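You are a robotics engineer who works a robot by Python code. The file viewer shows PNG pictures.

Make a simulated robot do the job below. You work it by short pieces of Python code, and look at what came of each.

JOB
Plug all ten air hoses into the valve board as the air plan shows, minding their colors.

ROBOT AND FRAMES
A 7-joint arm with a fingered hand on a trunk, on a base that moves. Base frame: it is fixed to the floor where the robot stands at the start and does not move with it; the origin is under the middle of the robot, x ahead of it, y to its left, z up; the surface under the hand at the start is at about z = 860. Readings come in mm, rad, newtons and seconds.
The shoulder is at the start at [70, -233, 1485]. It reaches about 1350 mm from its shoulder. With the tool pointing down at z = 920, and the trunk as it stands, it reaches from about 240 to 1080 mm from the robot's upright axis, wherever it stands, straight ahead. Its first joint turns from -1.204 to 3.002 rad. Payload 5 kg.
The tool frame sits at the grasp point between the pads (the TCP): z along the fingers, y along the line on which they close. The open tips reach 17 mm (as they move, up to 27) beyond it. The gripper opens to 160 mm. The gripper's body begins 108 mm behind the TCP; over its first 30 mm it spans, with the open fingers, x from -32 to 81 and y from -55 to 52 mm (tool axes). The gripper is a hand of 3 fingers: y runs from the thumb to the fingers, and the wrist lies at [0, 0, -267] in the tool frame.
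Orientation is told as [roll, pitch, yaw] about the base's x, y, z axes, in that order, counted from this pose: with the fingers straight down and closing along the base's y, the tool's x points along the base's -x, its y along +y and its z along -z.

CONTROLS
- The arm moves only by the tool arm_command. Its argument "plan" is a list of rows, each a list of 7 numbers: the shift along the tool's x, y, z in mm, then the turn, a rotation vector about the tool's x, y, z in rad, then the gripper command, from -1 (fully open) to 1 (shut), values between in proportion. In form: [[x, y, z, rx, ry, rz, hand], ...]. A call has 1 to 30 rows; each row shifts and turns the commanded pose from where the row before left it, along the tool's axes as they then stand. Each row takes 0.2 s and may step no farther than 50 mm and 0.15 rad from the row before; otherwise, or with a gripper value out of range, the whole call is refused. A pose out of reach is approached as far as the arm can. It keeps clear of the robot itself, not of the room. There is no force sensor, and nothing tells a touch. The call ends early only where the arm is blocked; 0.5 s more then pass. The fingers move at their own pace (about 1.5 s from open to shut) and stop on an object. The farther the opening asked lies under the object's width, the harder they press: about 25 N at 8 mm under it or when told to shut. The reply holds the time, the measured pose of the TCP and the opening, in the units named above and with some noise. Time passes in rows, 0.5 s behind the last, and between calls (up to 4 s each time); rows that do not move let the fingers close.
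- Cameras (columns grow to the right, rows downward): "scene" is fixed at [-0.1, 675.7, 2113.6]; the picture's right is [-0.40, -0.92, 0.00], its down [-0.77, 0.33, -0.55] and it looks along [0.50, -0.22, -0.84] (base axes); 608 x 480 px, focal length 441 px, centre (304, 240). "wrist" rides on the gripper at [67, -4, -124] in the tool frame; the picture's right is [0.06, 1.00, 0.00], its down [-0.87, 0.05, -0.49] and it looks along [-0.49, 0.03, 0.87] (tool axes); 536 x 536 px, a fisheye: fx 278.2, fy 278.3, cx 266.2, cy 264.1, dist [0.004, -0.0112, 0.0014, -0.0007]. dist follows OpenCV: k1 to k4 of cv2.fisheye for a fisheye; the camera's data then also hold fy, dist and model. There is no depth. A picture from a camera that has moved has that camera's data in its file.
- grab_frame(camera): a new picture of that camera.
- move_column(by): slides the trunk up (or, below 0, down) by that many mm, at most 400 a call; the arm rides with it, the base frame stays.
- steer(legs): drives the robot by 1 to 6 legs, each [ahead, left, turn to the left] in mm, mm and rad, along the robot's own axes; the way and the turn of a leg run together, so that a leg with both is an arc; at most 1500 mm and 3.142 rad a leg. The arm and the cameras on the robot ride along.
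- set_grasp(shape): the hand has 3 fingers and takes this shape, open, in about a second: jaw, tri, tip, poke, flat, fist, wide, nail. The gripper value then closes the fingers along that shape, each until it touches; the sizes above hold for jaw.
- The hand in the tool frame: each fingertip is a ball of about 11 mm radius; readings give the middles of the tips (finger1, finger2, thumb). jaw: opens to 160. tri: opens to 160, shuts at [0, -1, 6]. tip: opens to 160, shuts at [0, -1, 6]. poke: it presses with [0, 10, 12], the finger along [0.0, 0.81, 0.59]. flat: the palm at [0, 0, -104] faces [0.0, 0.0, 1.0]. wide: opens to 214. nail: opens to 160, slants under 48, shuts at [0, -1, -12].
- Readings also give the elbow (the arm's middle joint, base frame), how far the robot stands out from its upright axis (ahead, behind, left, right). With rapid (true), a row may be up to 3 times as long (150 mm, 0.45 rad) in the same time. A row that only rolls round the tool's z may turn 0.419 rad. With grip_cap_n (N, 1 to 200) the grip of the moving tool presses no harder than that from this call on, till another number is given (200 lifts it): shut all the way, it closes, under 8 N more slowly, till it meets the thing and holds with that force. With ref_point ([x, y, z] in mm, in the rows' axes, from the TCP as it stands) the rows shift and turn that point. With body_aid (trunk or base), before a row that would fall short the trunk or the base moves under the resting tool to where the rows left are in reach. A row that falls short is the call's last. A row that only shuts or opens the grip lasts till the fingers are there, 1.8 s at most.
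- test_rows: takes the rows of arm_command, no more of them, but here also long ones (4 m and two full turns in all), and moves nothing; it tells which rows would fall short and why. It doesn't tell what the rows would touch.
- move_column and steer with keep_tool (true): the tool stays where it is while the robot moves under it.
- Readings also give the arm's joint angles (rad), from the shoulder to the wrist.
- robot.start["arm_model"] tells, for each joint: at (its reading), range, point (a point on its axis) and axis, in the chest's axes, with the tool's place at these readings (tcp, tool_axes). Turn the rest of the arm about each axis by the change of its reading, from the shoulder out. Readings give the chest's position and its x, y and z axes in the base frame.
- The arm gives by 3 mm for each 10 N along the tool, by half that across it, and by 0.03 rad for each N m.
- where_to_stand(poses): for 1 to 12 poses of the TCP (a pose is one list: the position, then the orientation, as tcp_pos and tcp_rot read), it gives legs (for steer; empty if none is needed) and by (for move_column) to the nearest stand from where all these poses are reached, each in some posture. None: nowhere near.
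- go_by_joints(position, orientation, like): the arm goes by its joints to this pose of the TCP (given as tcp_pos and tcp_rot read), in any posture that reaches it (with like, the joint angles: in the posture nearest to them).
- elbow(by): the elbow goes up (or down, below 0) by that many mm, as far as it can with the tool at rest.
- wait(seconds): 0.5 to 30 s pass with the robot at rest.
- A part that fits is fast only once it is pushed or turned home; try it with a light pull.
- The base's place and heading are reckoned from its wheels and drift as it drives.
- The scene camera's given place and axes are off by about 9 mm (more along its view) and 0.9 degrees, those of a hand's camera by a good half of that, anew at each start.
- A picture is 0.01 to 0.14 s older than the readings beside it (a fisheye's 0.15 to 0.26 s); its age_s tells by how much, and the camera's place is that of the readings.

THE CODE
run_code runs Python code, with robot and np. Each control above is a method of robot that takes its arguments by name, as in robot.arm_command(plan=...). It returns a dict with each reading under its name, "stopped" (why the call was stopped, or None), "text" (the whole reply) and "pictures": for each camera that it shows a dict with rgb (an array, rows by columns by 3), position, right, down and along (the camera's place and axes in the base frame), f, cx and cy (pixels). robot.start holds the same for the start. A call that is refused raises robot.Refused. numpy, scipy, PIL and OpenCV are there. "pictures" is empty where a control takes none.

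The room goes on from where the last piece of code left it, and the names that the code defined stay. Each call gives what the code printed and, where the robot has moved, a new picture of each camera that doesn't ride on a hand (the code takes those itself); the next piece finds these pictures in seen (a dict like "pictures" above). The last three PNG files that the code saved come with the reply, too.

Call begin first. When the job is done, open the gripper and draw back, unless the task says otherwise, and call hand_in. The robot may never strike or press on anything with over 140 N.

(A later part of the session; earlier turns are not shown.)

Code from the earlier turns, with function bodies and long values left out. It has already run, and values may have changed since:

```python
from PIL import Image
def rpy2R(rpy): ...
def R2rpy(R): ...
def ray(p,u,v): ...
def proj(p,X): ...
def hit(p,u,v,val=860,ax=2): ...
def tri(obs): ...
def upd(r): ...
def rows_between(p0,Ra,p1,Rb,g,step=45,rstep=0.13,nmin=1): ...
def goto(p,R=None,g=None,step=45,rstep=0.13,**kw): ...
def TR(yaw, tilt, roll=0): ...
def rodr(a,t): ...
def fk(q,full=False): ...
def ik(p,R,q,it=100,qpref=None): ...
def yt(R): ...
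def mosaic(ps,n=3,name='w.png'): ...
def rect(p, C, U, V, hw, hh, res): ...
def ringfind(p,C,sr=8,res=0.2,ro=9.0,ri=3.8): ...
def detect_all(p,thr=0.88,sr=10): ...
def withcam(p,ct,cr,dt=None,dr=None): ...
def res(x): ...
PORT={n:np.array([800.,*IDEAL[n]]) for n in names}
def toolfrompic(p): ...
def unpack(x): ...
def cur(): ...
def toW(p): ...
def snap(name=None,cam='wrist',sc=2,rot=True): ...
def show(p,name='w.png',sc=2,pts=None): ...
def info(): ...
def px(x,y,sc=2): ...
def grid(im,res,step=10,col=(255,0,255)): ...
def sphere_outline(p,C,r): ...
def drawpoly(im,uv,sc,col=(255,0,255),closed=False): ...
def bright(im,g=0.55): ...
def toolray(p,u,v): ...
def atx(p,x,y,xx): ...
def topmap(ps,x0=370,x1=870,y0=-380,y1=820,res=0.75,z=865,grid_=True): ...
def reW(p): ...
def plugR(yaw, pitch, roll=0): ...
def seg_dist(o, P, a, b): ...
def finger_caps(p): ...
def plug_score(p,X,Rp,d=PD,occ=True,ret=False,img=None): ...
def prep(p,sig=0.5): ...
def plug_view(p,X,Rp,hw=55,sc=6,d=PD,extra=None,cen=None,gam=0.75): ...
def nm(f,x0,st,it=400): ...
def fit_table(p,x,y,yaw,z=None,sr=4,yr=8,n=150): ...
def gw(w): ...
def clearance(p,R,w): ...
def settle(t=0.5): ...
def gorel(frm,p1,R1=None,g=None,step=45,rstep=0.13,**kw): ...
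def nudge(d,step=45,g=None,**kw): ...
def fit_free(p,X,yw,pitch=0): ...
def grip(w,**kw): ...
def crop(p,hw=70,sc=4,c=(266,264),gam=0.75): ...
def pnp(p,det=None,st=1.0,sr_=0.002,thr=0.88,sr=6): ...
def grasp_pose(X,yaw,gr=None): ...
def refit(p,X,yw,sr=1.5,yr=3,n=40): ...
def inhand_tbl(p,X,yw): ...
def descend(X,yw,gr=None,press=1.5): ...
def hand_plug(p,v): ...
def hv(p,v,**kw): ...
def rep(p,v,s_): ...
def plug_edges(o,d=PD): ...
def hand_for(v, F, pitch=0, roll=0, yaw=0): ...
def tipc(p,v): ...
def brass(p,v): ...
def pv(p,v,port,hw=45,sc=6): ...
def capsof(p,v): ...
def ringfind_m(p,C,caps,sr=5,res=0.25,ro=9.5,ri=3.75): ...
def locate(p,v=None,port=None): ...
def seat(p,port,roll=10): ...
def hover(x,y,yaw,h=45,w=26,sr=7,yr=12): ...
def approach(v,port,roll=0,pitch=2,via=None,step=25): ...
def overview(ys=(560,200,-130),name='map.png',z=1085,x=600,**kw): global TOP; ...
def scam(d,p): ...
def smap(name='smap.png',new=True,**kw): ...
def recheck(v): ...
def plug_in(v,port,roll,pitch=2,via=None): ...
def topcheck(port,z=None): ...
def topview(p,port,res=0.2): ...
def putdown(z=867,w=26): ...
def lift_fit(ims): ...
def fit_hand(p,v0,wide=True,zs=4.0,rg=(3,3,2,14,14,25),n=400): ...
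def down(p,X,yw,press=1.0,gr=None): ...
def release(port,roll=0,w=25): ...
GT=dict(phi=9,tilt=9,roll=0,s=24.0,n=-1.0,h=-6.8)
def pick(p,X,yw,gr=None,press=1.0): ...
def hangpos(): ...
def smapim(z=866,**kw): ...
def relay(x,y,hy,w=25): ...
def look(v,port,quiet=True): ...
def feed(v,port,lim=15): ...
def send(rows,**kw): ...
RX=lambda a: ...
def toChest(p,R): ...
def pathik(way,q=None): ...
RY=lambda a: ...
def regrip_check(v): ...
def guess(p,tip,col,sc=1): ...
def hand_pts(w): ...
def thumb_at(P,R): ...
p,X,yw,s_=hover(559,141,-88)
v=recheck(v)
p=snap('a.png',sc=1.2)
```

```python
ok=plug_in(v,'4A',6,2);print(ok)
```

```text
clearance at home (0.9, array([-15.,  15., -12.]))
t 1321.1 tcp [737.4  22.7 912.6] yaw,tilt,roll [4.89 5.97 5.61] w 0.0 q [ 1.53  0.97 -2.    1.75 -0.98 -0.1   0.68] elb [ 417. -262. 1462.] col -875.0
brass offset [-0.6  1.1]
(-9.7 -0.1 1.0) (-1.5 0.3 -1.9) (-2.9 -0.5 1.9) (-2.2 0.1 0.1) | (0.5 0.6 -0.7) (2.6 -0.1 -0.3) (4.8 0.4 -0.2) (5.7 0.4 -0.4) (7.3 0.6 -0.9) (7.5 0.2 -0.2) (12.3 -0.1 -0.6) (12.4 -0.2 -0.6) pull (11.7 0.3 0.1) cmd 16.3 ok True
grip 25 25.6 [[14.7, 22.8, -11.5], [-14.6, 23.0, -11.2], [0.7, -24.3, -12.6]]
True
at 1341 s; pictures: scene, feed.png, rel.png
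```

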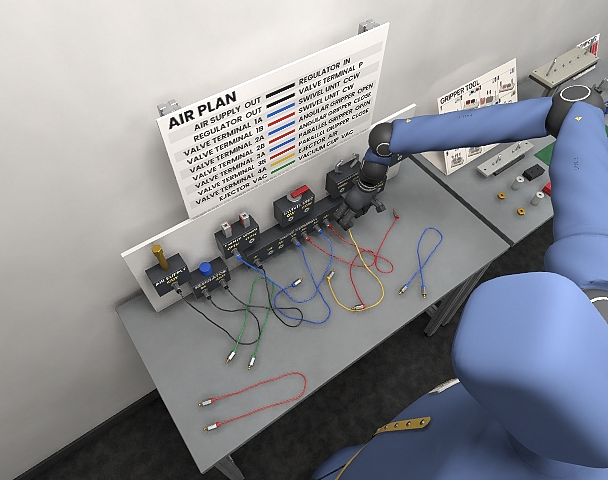

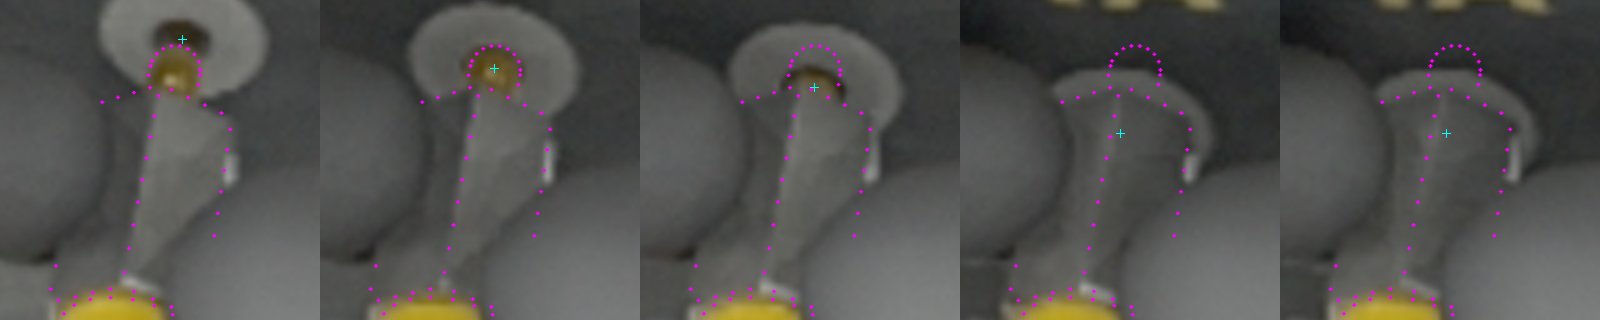

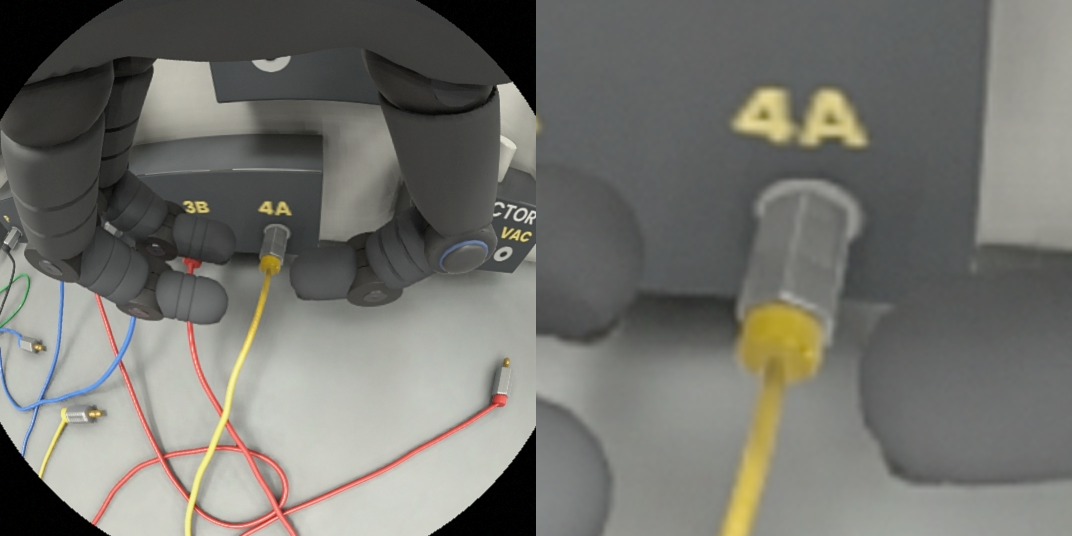

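```python
goto([660,40,1010],TR(0,0),step=30)
goto([590,130,1000],TR(-45,0),step=30);settle()
p=snap('a.png',sc=1.4)
Image.fromarray(topmap([p],x0=420,x1=760,y0=-60,y1=340,res=0.45,z=867)).save('b.png')
```

```text
at 1344 s; pictures: scene, a.png, b.png
```

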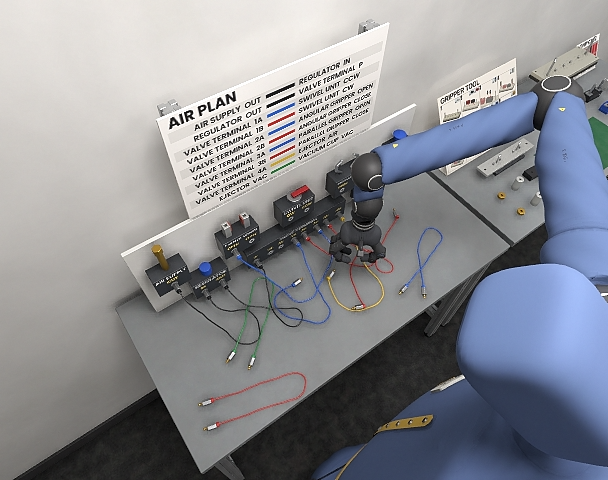

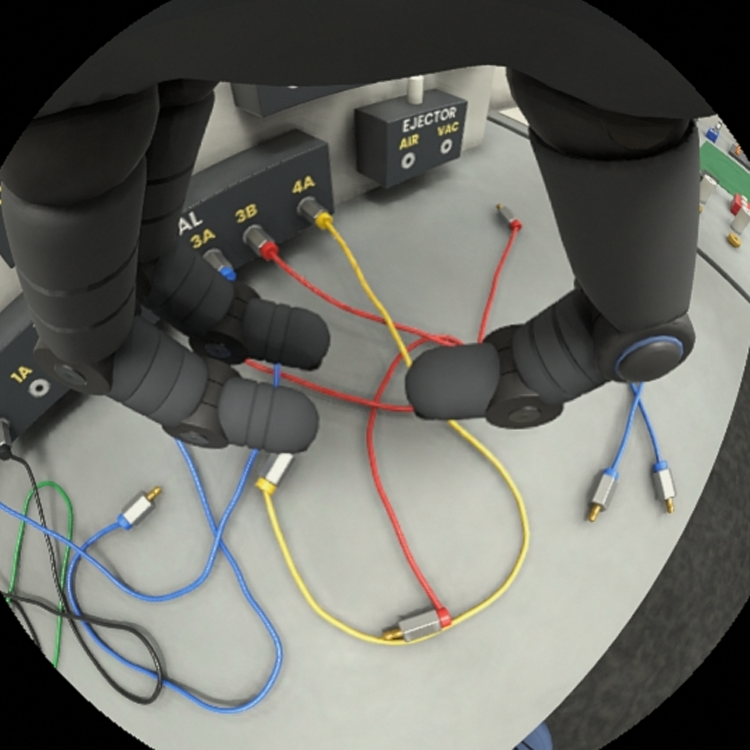

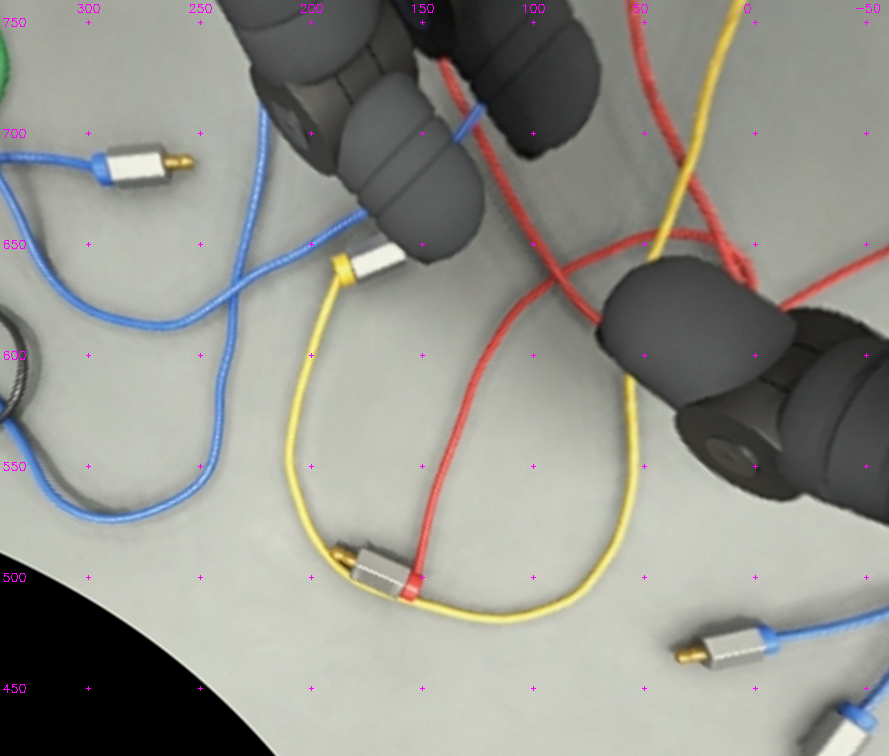

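```python
goto([590,130,1010],TR(40,0),g=-1,step=30)
Rs=TR(105,0,15)
goto([580,110,990],Rs,step=30);settle(1)
goto(thumb_at([668,135,925],Rs),Rs,step=30);settle();info()
p=snap();t,R=p['tcp'];th=t+R@p['tips'][2];print(th)
show(p,'a.png',1.5,pts=[th,[th[0],th[1],868]])
nudge([45,-25,10]);settle();p2=snap()
Image.fromarray(np.hstack([topmap([q],x0=580,x1=760,y0=70,y1=270,res=0.35,z=868) for q in (p,p2)])).save('b.png')
```

```text
t 1351.5 tcp [584.8 111.2 955.7] yaw,tilt,roll [105.49   0.02  14.81] w 159.3 q [ 1.6   0.78 -2.09  1.94 -1.27  0.04 -0.71] elb [ 499. -188. 1506.] col -902.0
[670.217 133.404 926.338]
at 1353 s; pictures: scene, a.png, b.png
```

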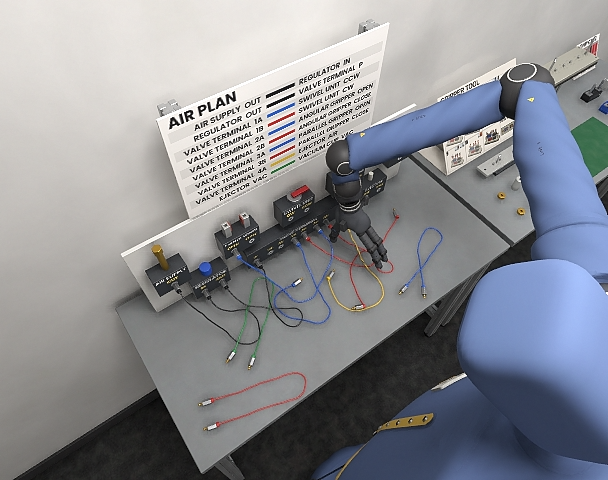

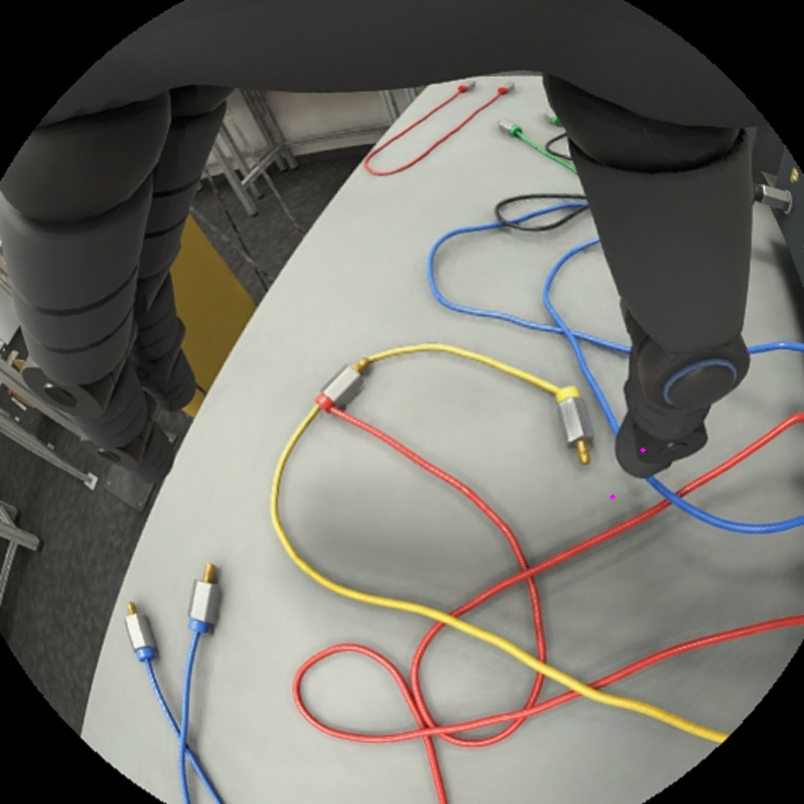

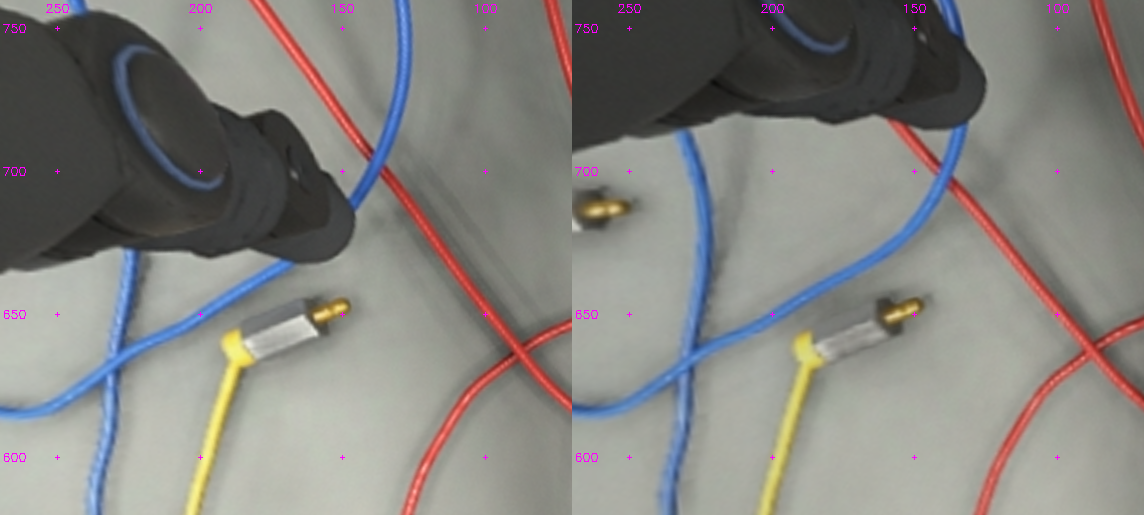

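```python
def thumb_path(pts,Rs,step=8):
    for q in pts:
        p=snap();t,R=p['tcp'];th=t+R@p['tips'][2]
        nudge(np.array(q,float)-th,step=step);settle()
goto(thumb_at([665,136,915],Rs),Rs,step=20);settle()
thumb_path([[665,136,882],[665,136,873.5],[693,172,873.5],[680,198,873.5],[662,190,873],[628,175,873]],Rs)
nudge([4,2,0]);nudge([0,0,60],step=20);nudge([70,-25,10]);settle()
p=snap('a.png',sc=1.2)
Image.fromarray(topmap([p],x0=500,x1=760,y0=50,y1=300,res=0.35,z=868)).save('b.png')
```

```text
at 1367 s; pictures: scene, a.png, b.png
```

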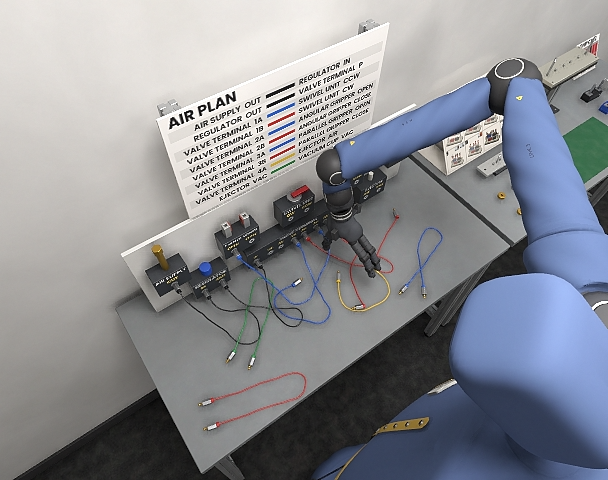

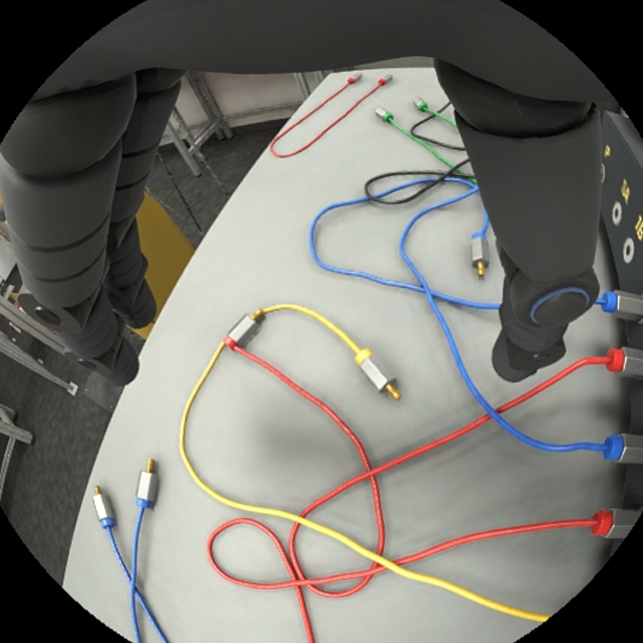

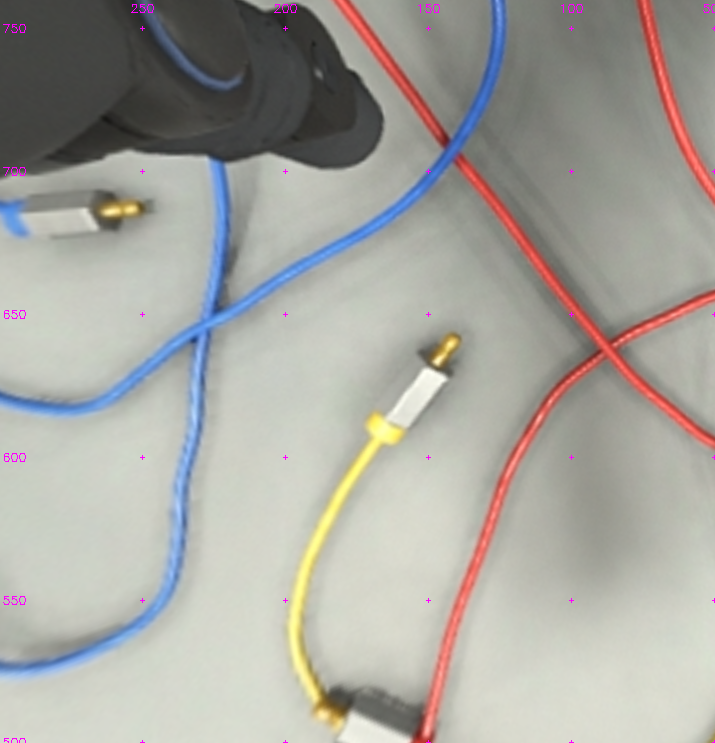

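```python
goto([610,150,1000],TR(40,0),g=gw(26),step=30)
goto([612,160,960],TR(-25,4),step=30)
p,X,yw,s_=hover(625,153,-37)
if s_>3.3: v=pick(p,X,yw,GT)
p=snap('a.png',sc=1.0)
```

```text
t 1373.2 tcp [613.9 161.5 906. ] yaw,tilt,roll [-25.9    6.07  -0.58] w 26.7 q [ 1.49  0.79 -2.    2.06 -1.19 -0.38  1.7 ] elb [ 489. -190. 1440.] col -878.0
plug [632.841 149.618 868.2  ] -37.8 4.8
plug [631.384 149.254 868.2  ] -37.8 4.3
 down: s,n 25.2 1.1 h -7.3 phi 8.8 z 860.6 862.0 4.14
 down: s,n 25.1 -0.8 h -7.2 phi 8.9 z 860.6 861.3 4.19
grip 0 2.9 [[15.2, 5.8, -12.0], [-15.4, 14.1, -11.0], [-0.5, -16.4, -13.1]]
grip 0 0.6 [[15.6, 6.1, -11.5], [-15.4, 14.1, -11.0], [0.1, -15.2, -12.9]]
in hand [-11.3  -0.6  -4.2  -4.1  -5.1  -2.2] score 4.02 front [-26.2  -1.6  -2.8] s of tips [42.8 12.6 26. ]
at 1386 s; pictures: scene, pick.png, a.png
```

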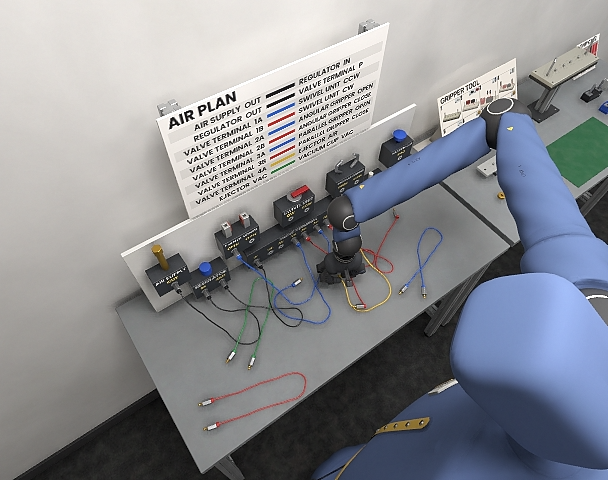

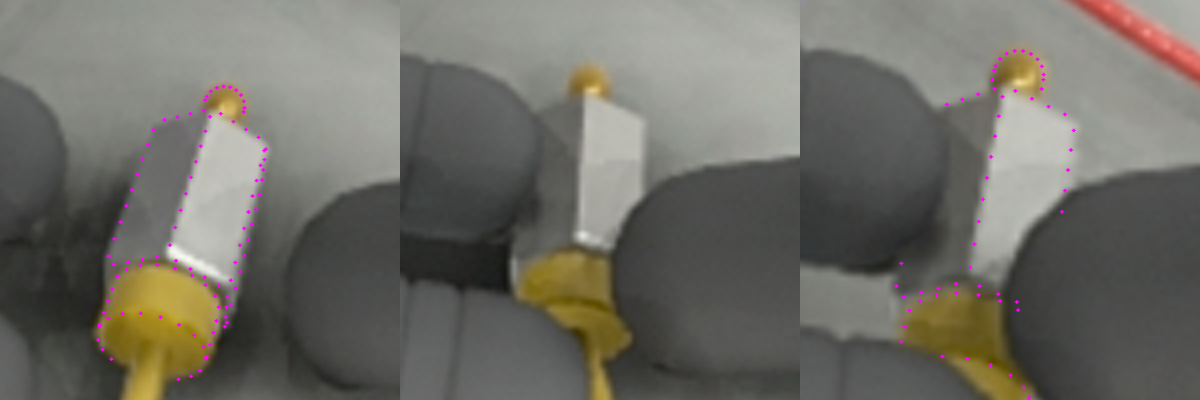

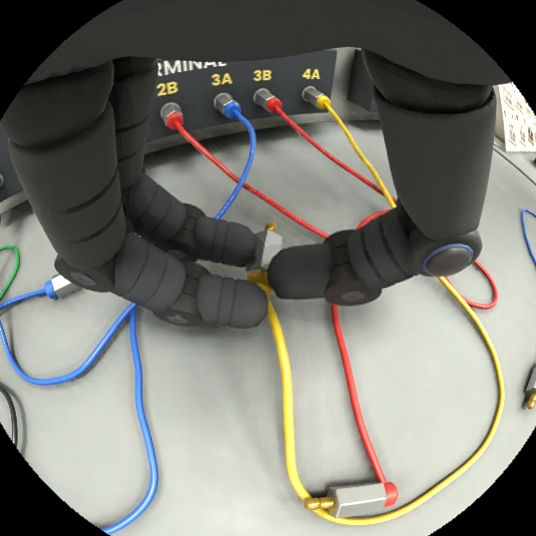

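```python
goto([560,215,925],TR(-28,8),step=20)
goto([470,225,990],TR(-28,8),step=20)
goto([440,170,1150],TR(-20,6),step=25)
settle();a=smapim(y0=-300,y1=400)
goto([480,-60,1180],TR(0,6),step=30)
goto([560,-150,1050],TR(10,6),step=25)
goto([700,-100,935],TR(4,7,0),step=20,rstep=0.1);settle();info()
v=recheck(v);p=snap('a.png',sc=1.2)
Image.fromarray(np.hstack([a,smapim(y0=-300,y1=400)])).save('b.png')
```

```text
SHORT ar as the arm can: row 4 (row 4: joint 3, 4 at its end (1 is at the shoulder); short by 26.0 mm and 0.017 rad)
SHORT ar as the arm can: row 1 (row 1: joint 3, 4 at its end (1 is at the shoulder); short by 10.0 mm and 0.017 rad)
t 1401.1 tcp [701.  -97.8 936.5] yaw,tilt,roll [ 4.19  6.63 -0.03] w 0.0 q [ 1.63  1.12 -2.11  1.78 -1.   -0.14  0.56] elb [ 346. -310. 1496.] col -895.0
in hand [-11.4   0.5  -3.9  -4.5  -1.6  -3.5] score 3.83 front [-26.3  -0.7  -3.5] s of tips [41.2 12.1 25.2]
at 1401 s; pictures: scene, a.png, b.png
```

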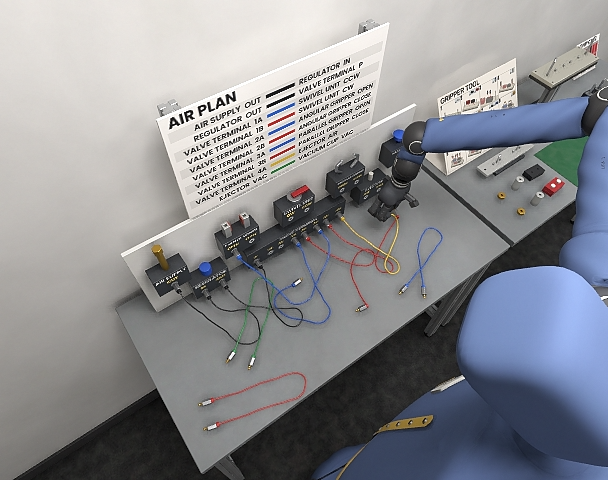

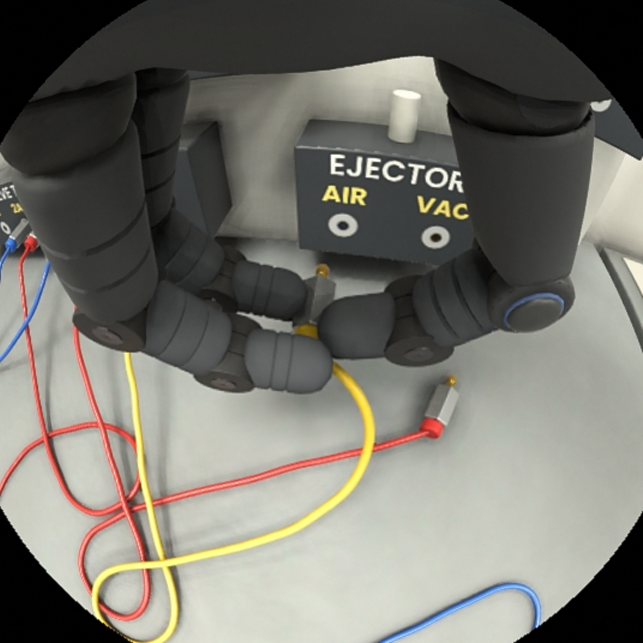

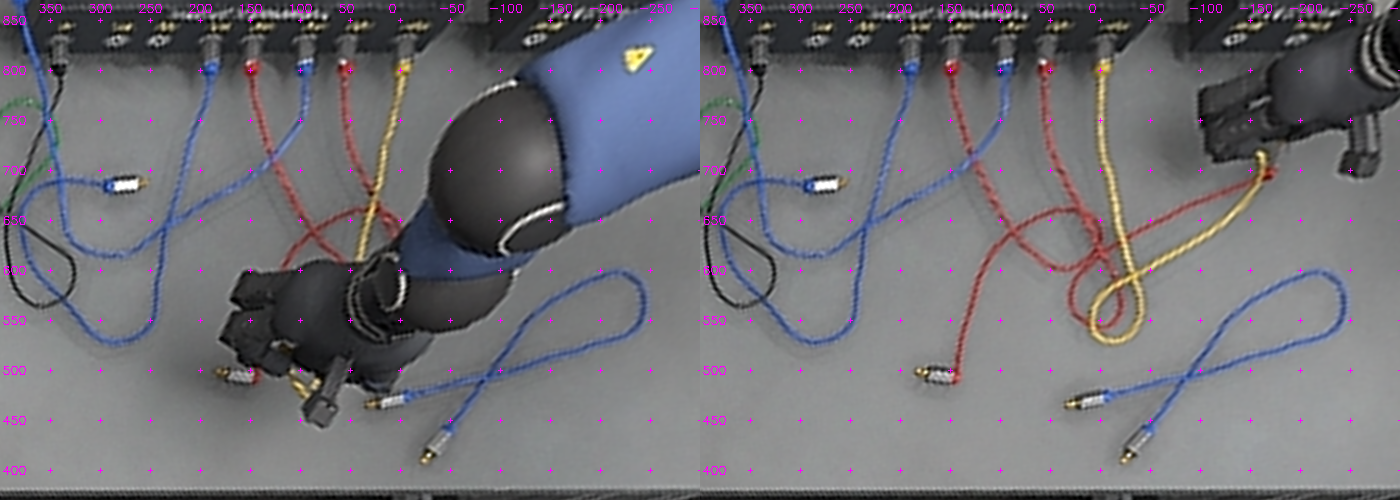

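```python
ok=plug_in(v,'EJair',0,2);print(ok)
```

```text
clearance at home (0.1, array([   0.,    0., -267.]))
t 1402.6 tcp [ 736.2 -100.2  914.8] yaw,tilt,roll [ 4.75  3.76 -0.2 ] w 0.0 q [ 1.58  1.03 -2.08  1.65 -1.02 -0.07  0.53] elb [ 390. -282. 1488.] col -890.0
brass offset [-0.3  1.5]
(-10.9 -1.2 -0.2) (-3.2 -0.5 1.2) (-0.9 -0.1 -1.2) (-3.3 0.5 0.7) | (0.1 -0.3 0.7) (1.9 -0.3 0.8) (4.2 0.3 0.0) (5.7 0.1 0.2) (7.2 0.1 0.1) (7.4 -0.1 0.5) (8.7 0.2 -0.4) (9.0 -0.2 -0.0) (12.7 -0.3 -0.8) pull (12.1 0.0 1.3) cmd 16.7 ok True
grip 25 25.8 [[15.0, 23.9, -12.2], [-15.3, 22.5, -11.2], [-0.8, -25.2, -13.4]]
True
at 1424 s; pictures: scene, feed.png, rel.png
```

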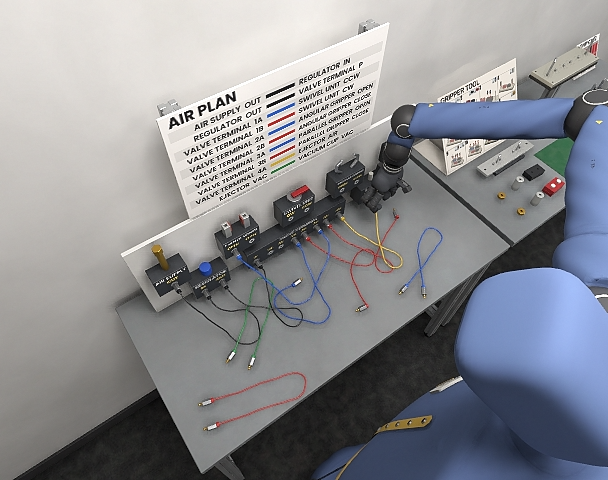

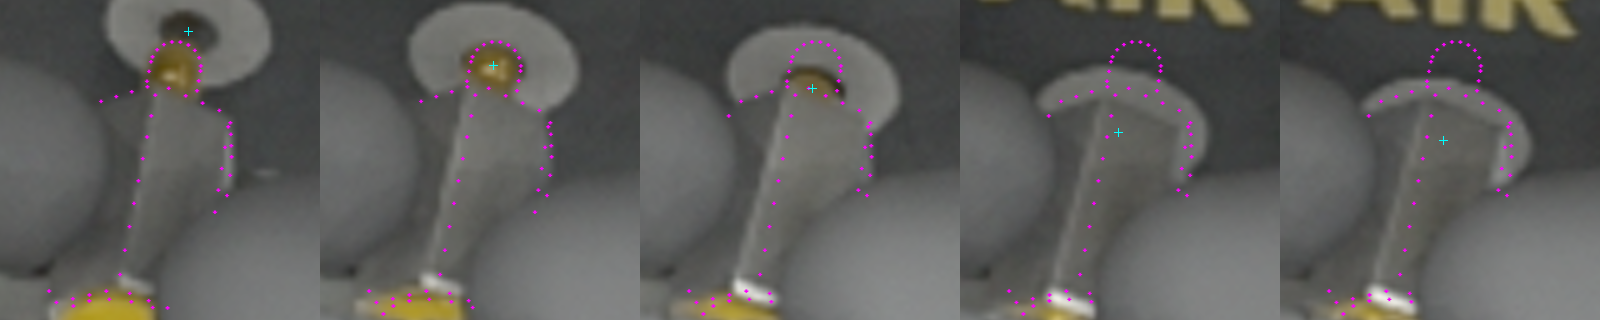

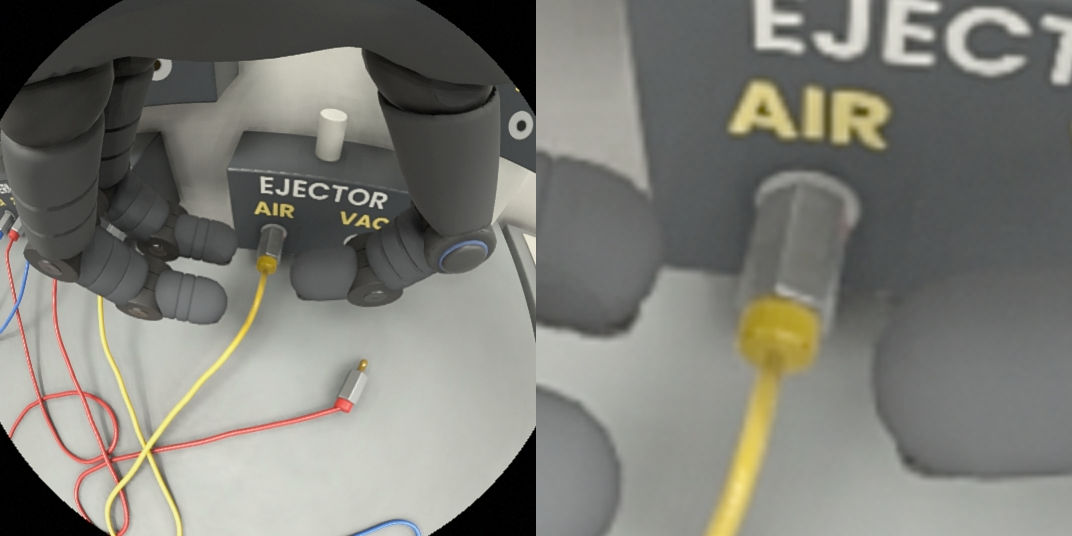

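```python
goto([660,-90,1020],TR(0,0),step=30)
goto([520,120,1010],TR(60,0),step=40)
goto([495,130,950],TR(88,4),step=30);settle();info()
p=snap('a.png',sc=1.4)
Image.fromarray(topmap([p],x0=400,x1=660,y0=50,y1=300,res=0.35,z=868)).save('b.png')
```

```text
t 1429.7 tcp [496.2 131.8 950.4] yaw,tilt,roll [87.94  4.1  -0.27] w 25.3 q [ 1.44  1.   -1.98  2.25 -1.13 -0.36 -0.36] elb [ 401. -269. 1463.] col -914.0
at 1430 s; pictures: scene, a.png, b.png
```

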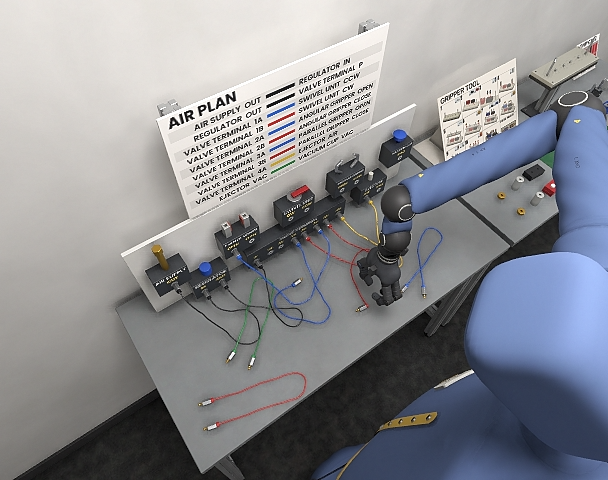

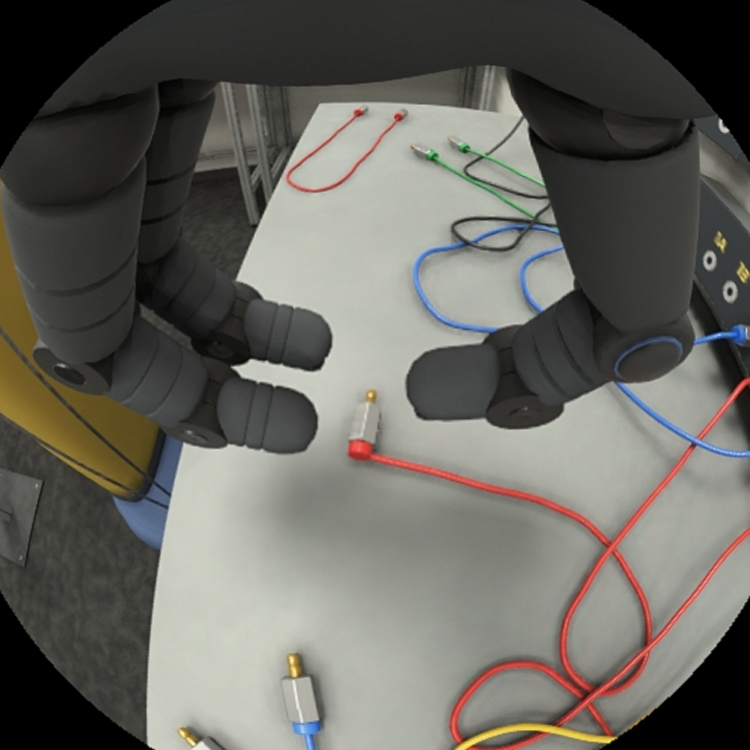

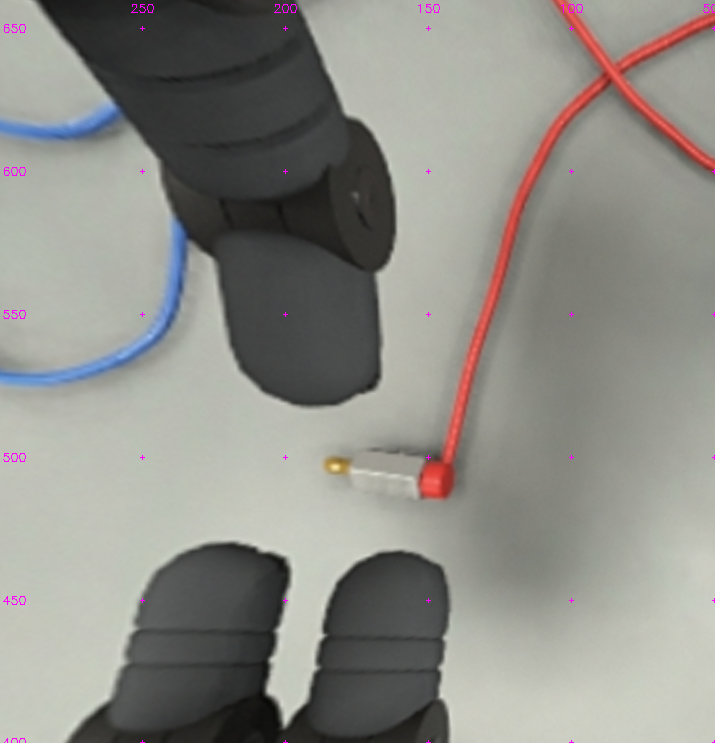

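```python
p,X,yw,s_=hover(495,163,82)
if s_>3.3: v=pick(p,X,yw,GT)
p=snap('a.png',sc=1.0)
```

```text
t 1431.0 tcp [492.9 151.6 904.8] yaw,tilt,roll [92.86  6.16 -0.72] w 25.6 q [ 1.35  0.98 -1.99  2.2  -1.03 -0.4  -0.51] elb [ 401. -262. 1434.] col -914.0
plug [495.601 173.634 868.2  ] 82.1 4.49
plug [496.126 173.04  868.2  ] 81.6 4.31
 down: s,n 25.2 -0.4 h -7.3 phi 7.8 z 862.4 860.8 4.02
 down: s,n 23.2 -2.2 h -7.1 phi 9.1 z 861.5 860.5 4.07
grip 0 2.4 [[14.1, 5.3, -13.0], [-15.3, 12.6, -11.9], [-0.5, -15.6, -13.1]]
grip 0 0.1 [[15.3, -0.7, -14.5], [-14.7, 13.7, -10.7], [0.1, -13.1, -12.7]]
in hand [-10.4   0.9  -4.4 -22.9  -5.8  -6.8] score 3.96 front [-24.2  -4.9  -2.9] s of tips [37.6 16.7 20.1]
at 1445 s; pictures: scene, pick.png, a.png
```

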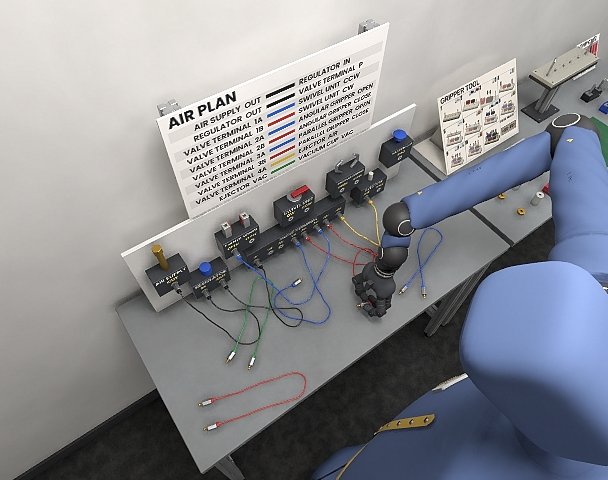

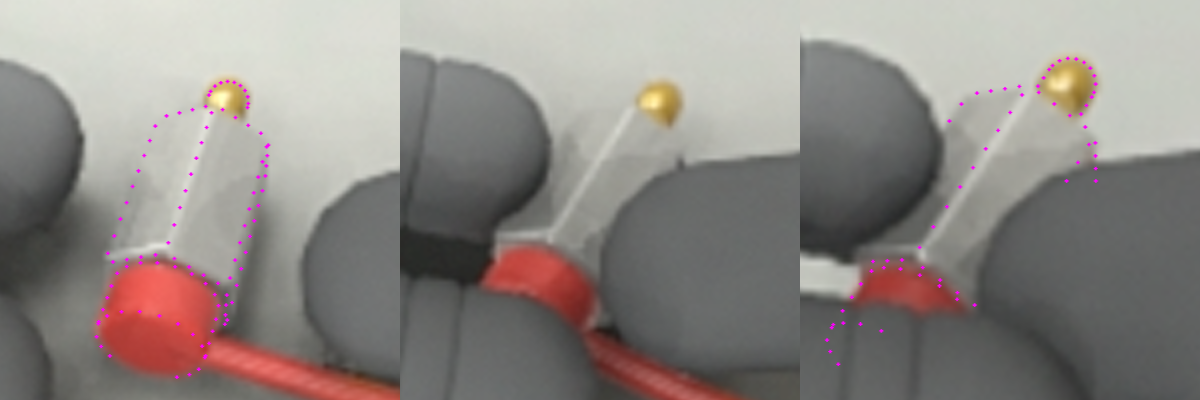

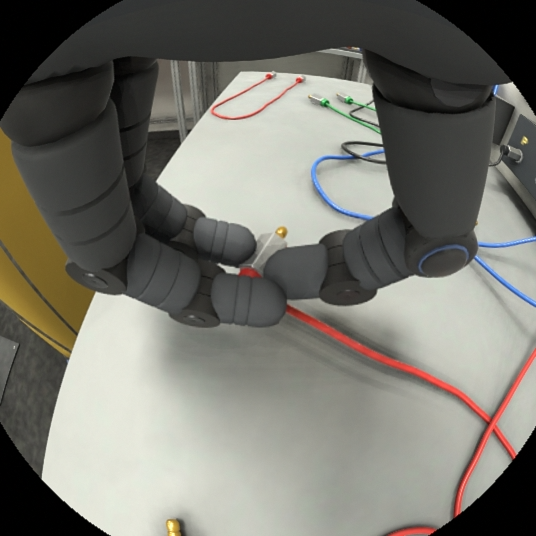

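```python
for roll in (-8,0): print(clearance(*hand_for(v,PORT['AGclose'],3,roll),8))
goto([480,260,960],TR(90,6),step=20)
goto([480,380,1100],TR(80,6),step=25);settle();a=smapim(y0=-250,y1=450)
goto([500,360,1280],TR(50,6),step=25);settle();info()
Image.fromarray(np.hstack([a,smapim(y0=-250,y1=450)])).save('b.png')
p=snap('a.png',sc=1.2)
```

```text
(3.0, array([  0., -61., -57.]))
(2.6, array([  0., -61., -57.]))
t 1452.9 tcp [ 497.8  361.1 1278.5] yaw,tilt,roll [50.17  5.85 -0.28] w 0.1 q [ 2.11  0.54 -1.78  2.44 -1.22  0.26  1.05] elb [ 507.  -73. 1744.] col -882.0
at 1453 s; pictures: scene, b.png, a.png
```

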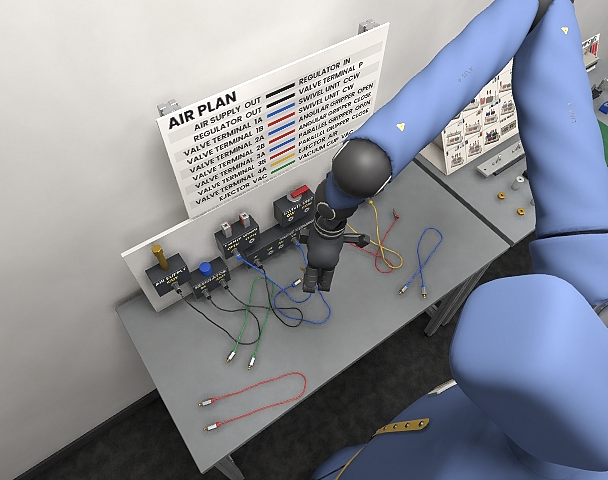

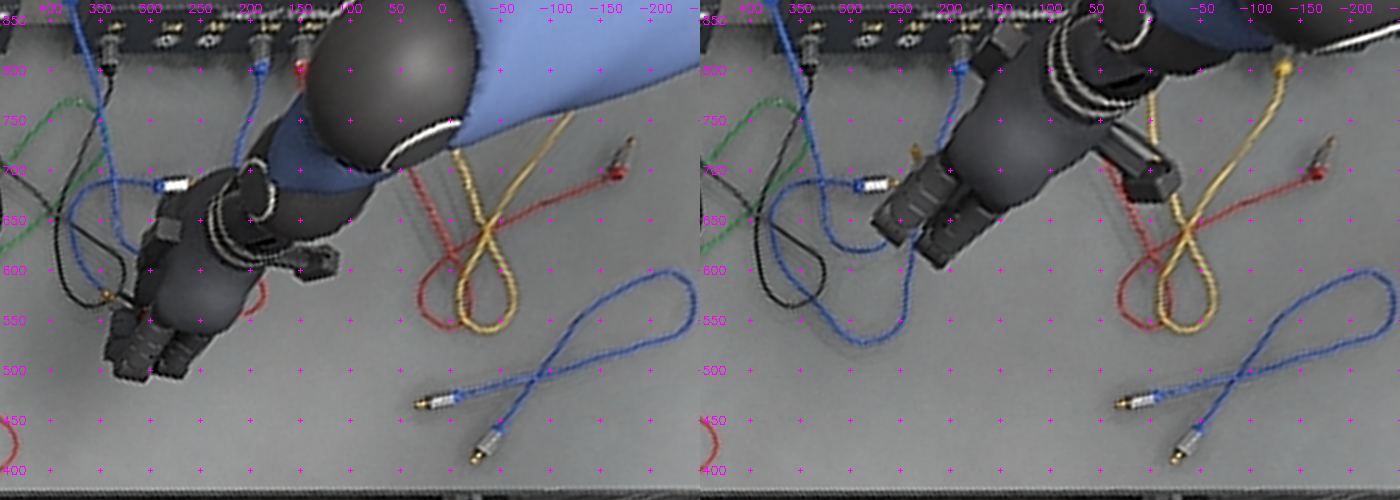

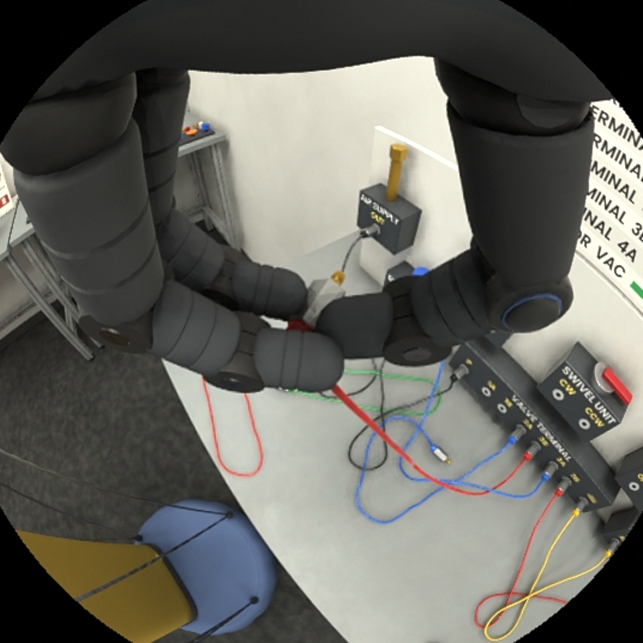

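```python
goto([560,130,1200],TR(35,6),step=30)
goto([610,-40,1090],TR(25,7),step=25)
pt,Rt=hand_for(v,PORT['AGclose']+[-80,0,10],3,-4);print(pt)
goto(pt,Rt,step=20,rstep=0.1);settle(1);info()
v=regrip_check(v)
for roll in (-8,-4,0): print(clearance(*hand_for(v,PORT['AGclose'],3,roll),8))
```

```text
[ 696.516  -45.212 1043.767]
t 1461.6 tcp [ 697.1  -45.4 1043.7] yaw,tilt,roll [22.55  6.5  -7.33] w 0.1 q [ 1.84  1.08 -2.13  1.96 -1.18 -0.17  0.46] elb [ 363. -295. 1550.] col -881.0
in hand [-11.2   0.5  -4.5 -22.7  -5.4  -5.1] score 3.49 front [-25.   -5.3  -3.1] s of tips [38.4 17.5 20.9]
(3.7, array([  0., -61., -57.]))
(3.5, array([  0., -61., -57.]))
(3.3, array([  0., -61., -57.]))
at 1462 s; pictures: scene, w2.png
```

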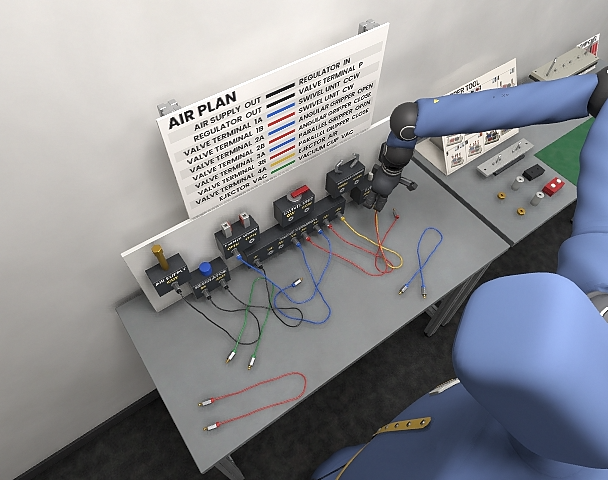

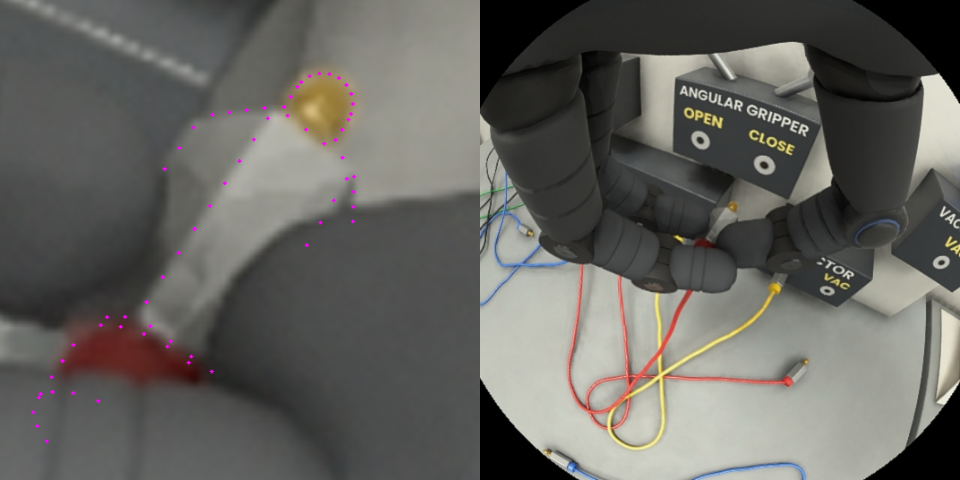

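```python
ok=plug_in(v,'AGclose',-2,3);print(ok)
```

```text
clearance at home (3.4, array([  0., -61., -57.]))
t 1463.2 tcp [ 740.3  -44.6 1033.1] yaw,tilt,roll [22.38  7.21 -4.76] w 0.1 q [ 1.8   1.04 -2.1   1.85 -1.14 -0.11  0.39] elb [ 383. -284. 1543.] col -881.0
brass offset [-1.2  1.1]
(-10.0 -0.2 -0.0) (-3.4 0.1 0.4) (-1.8 -0.3 -0.7) (-1.9 -0.3 -0.5) | (0.2 0.0 0.5) (1.7 -0.1 1.1) (3.8 -0.2 0.5) (6.4 0.1 -0.0) (7.6 0.1 -0.5) (8.7 -0.4 0.1) (11.7 -0.5 1.1) pull (11.5 0.0 1.6) cmd 15.1 ok True
grip 25 25.0 [[15.3, 22.3, -11.5], [-14.8, 23.9, -11.5], [0.3, -24.8, -12.7]]
True
at 1482 s; pictures: scene, feed.png, rel.png
```

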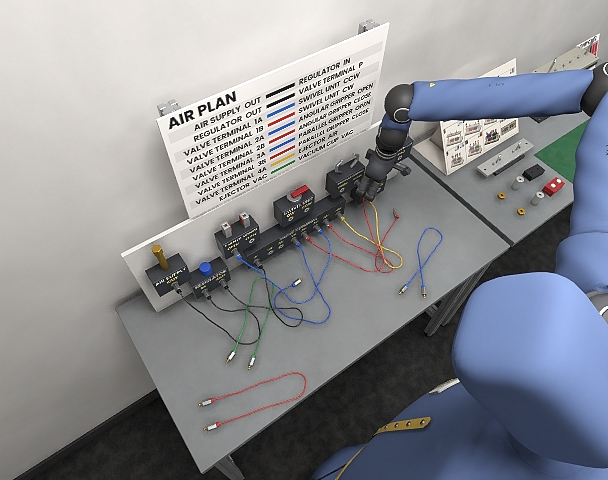

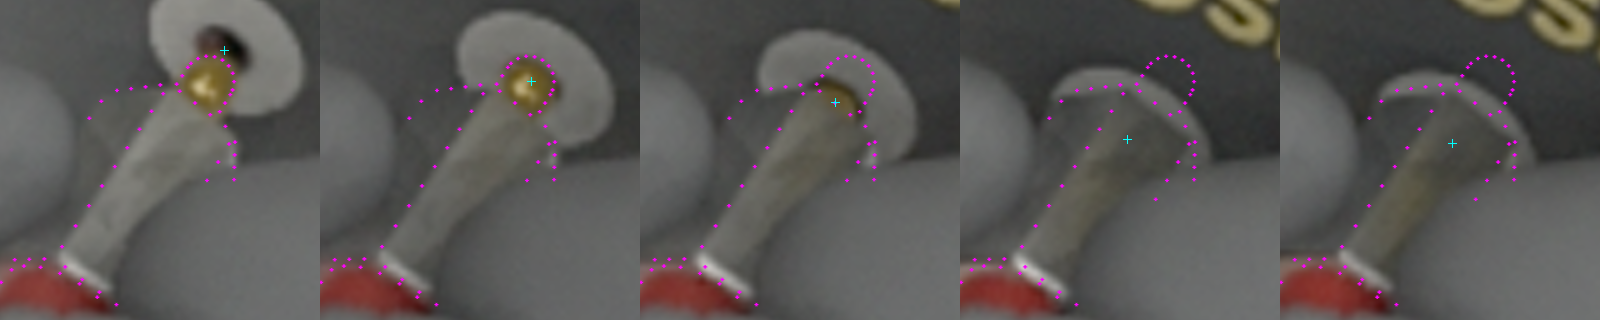

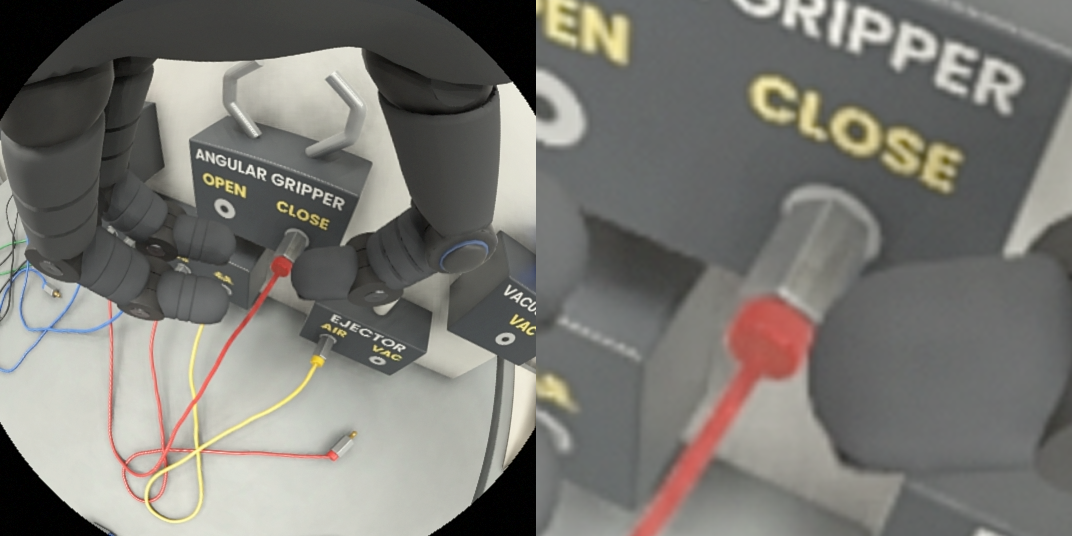

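```python
goto([640,-30,1130],TR(10,0),step=30)
goto([620,220,1100],TR(-40,0),step=40)
goto([670,270,1000],TR(-77,4),step=30)
p,X,yw,s_=hover(686,278,-88)
show(p,'a.png',1.2);Image.fromarray(plug_view(p,X,plugR(yw,0),hw=50,sc=5)).save('b.png')
```

```text
t 1489.1 tcp [684.5 291.  905.6] yaw,tilt,roll [-76.88   6.05  -0.99] w 25.2 q [ 1.56  0.44 -2.07  1.8  -1.18 -0.16  2.69] elb [ 592.  -28. 1468.] col -884.0
plug [686.187 266.258 868.2  ] -84.6 4.47
at 1489 s; pictures: scene, a.png, b.png
```

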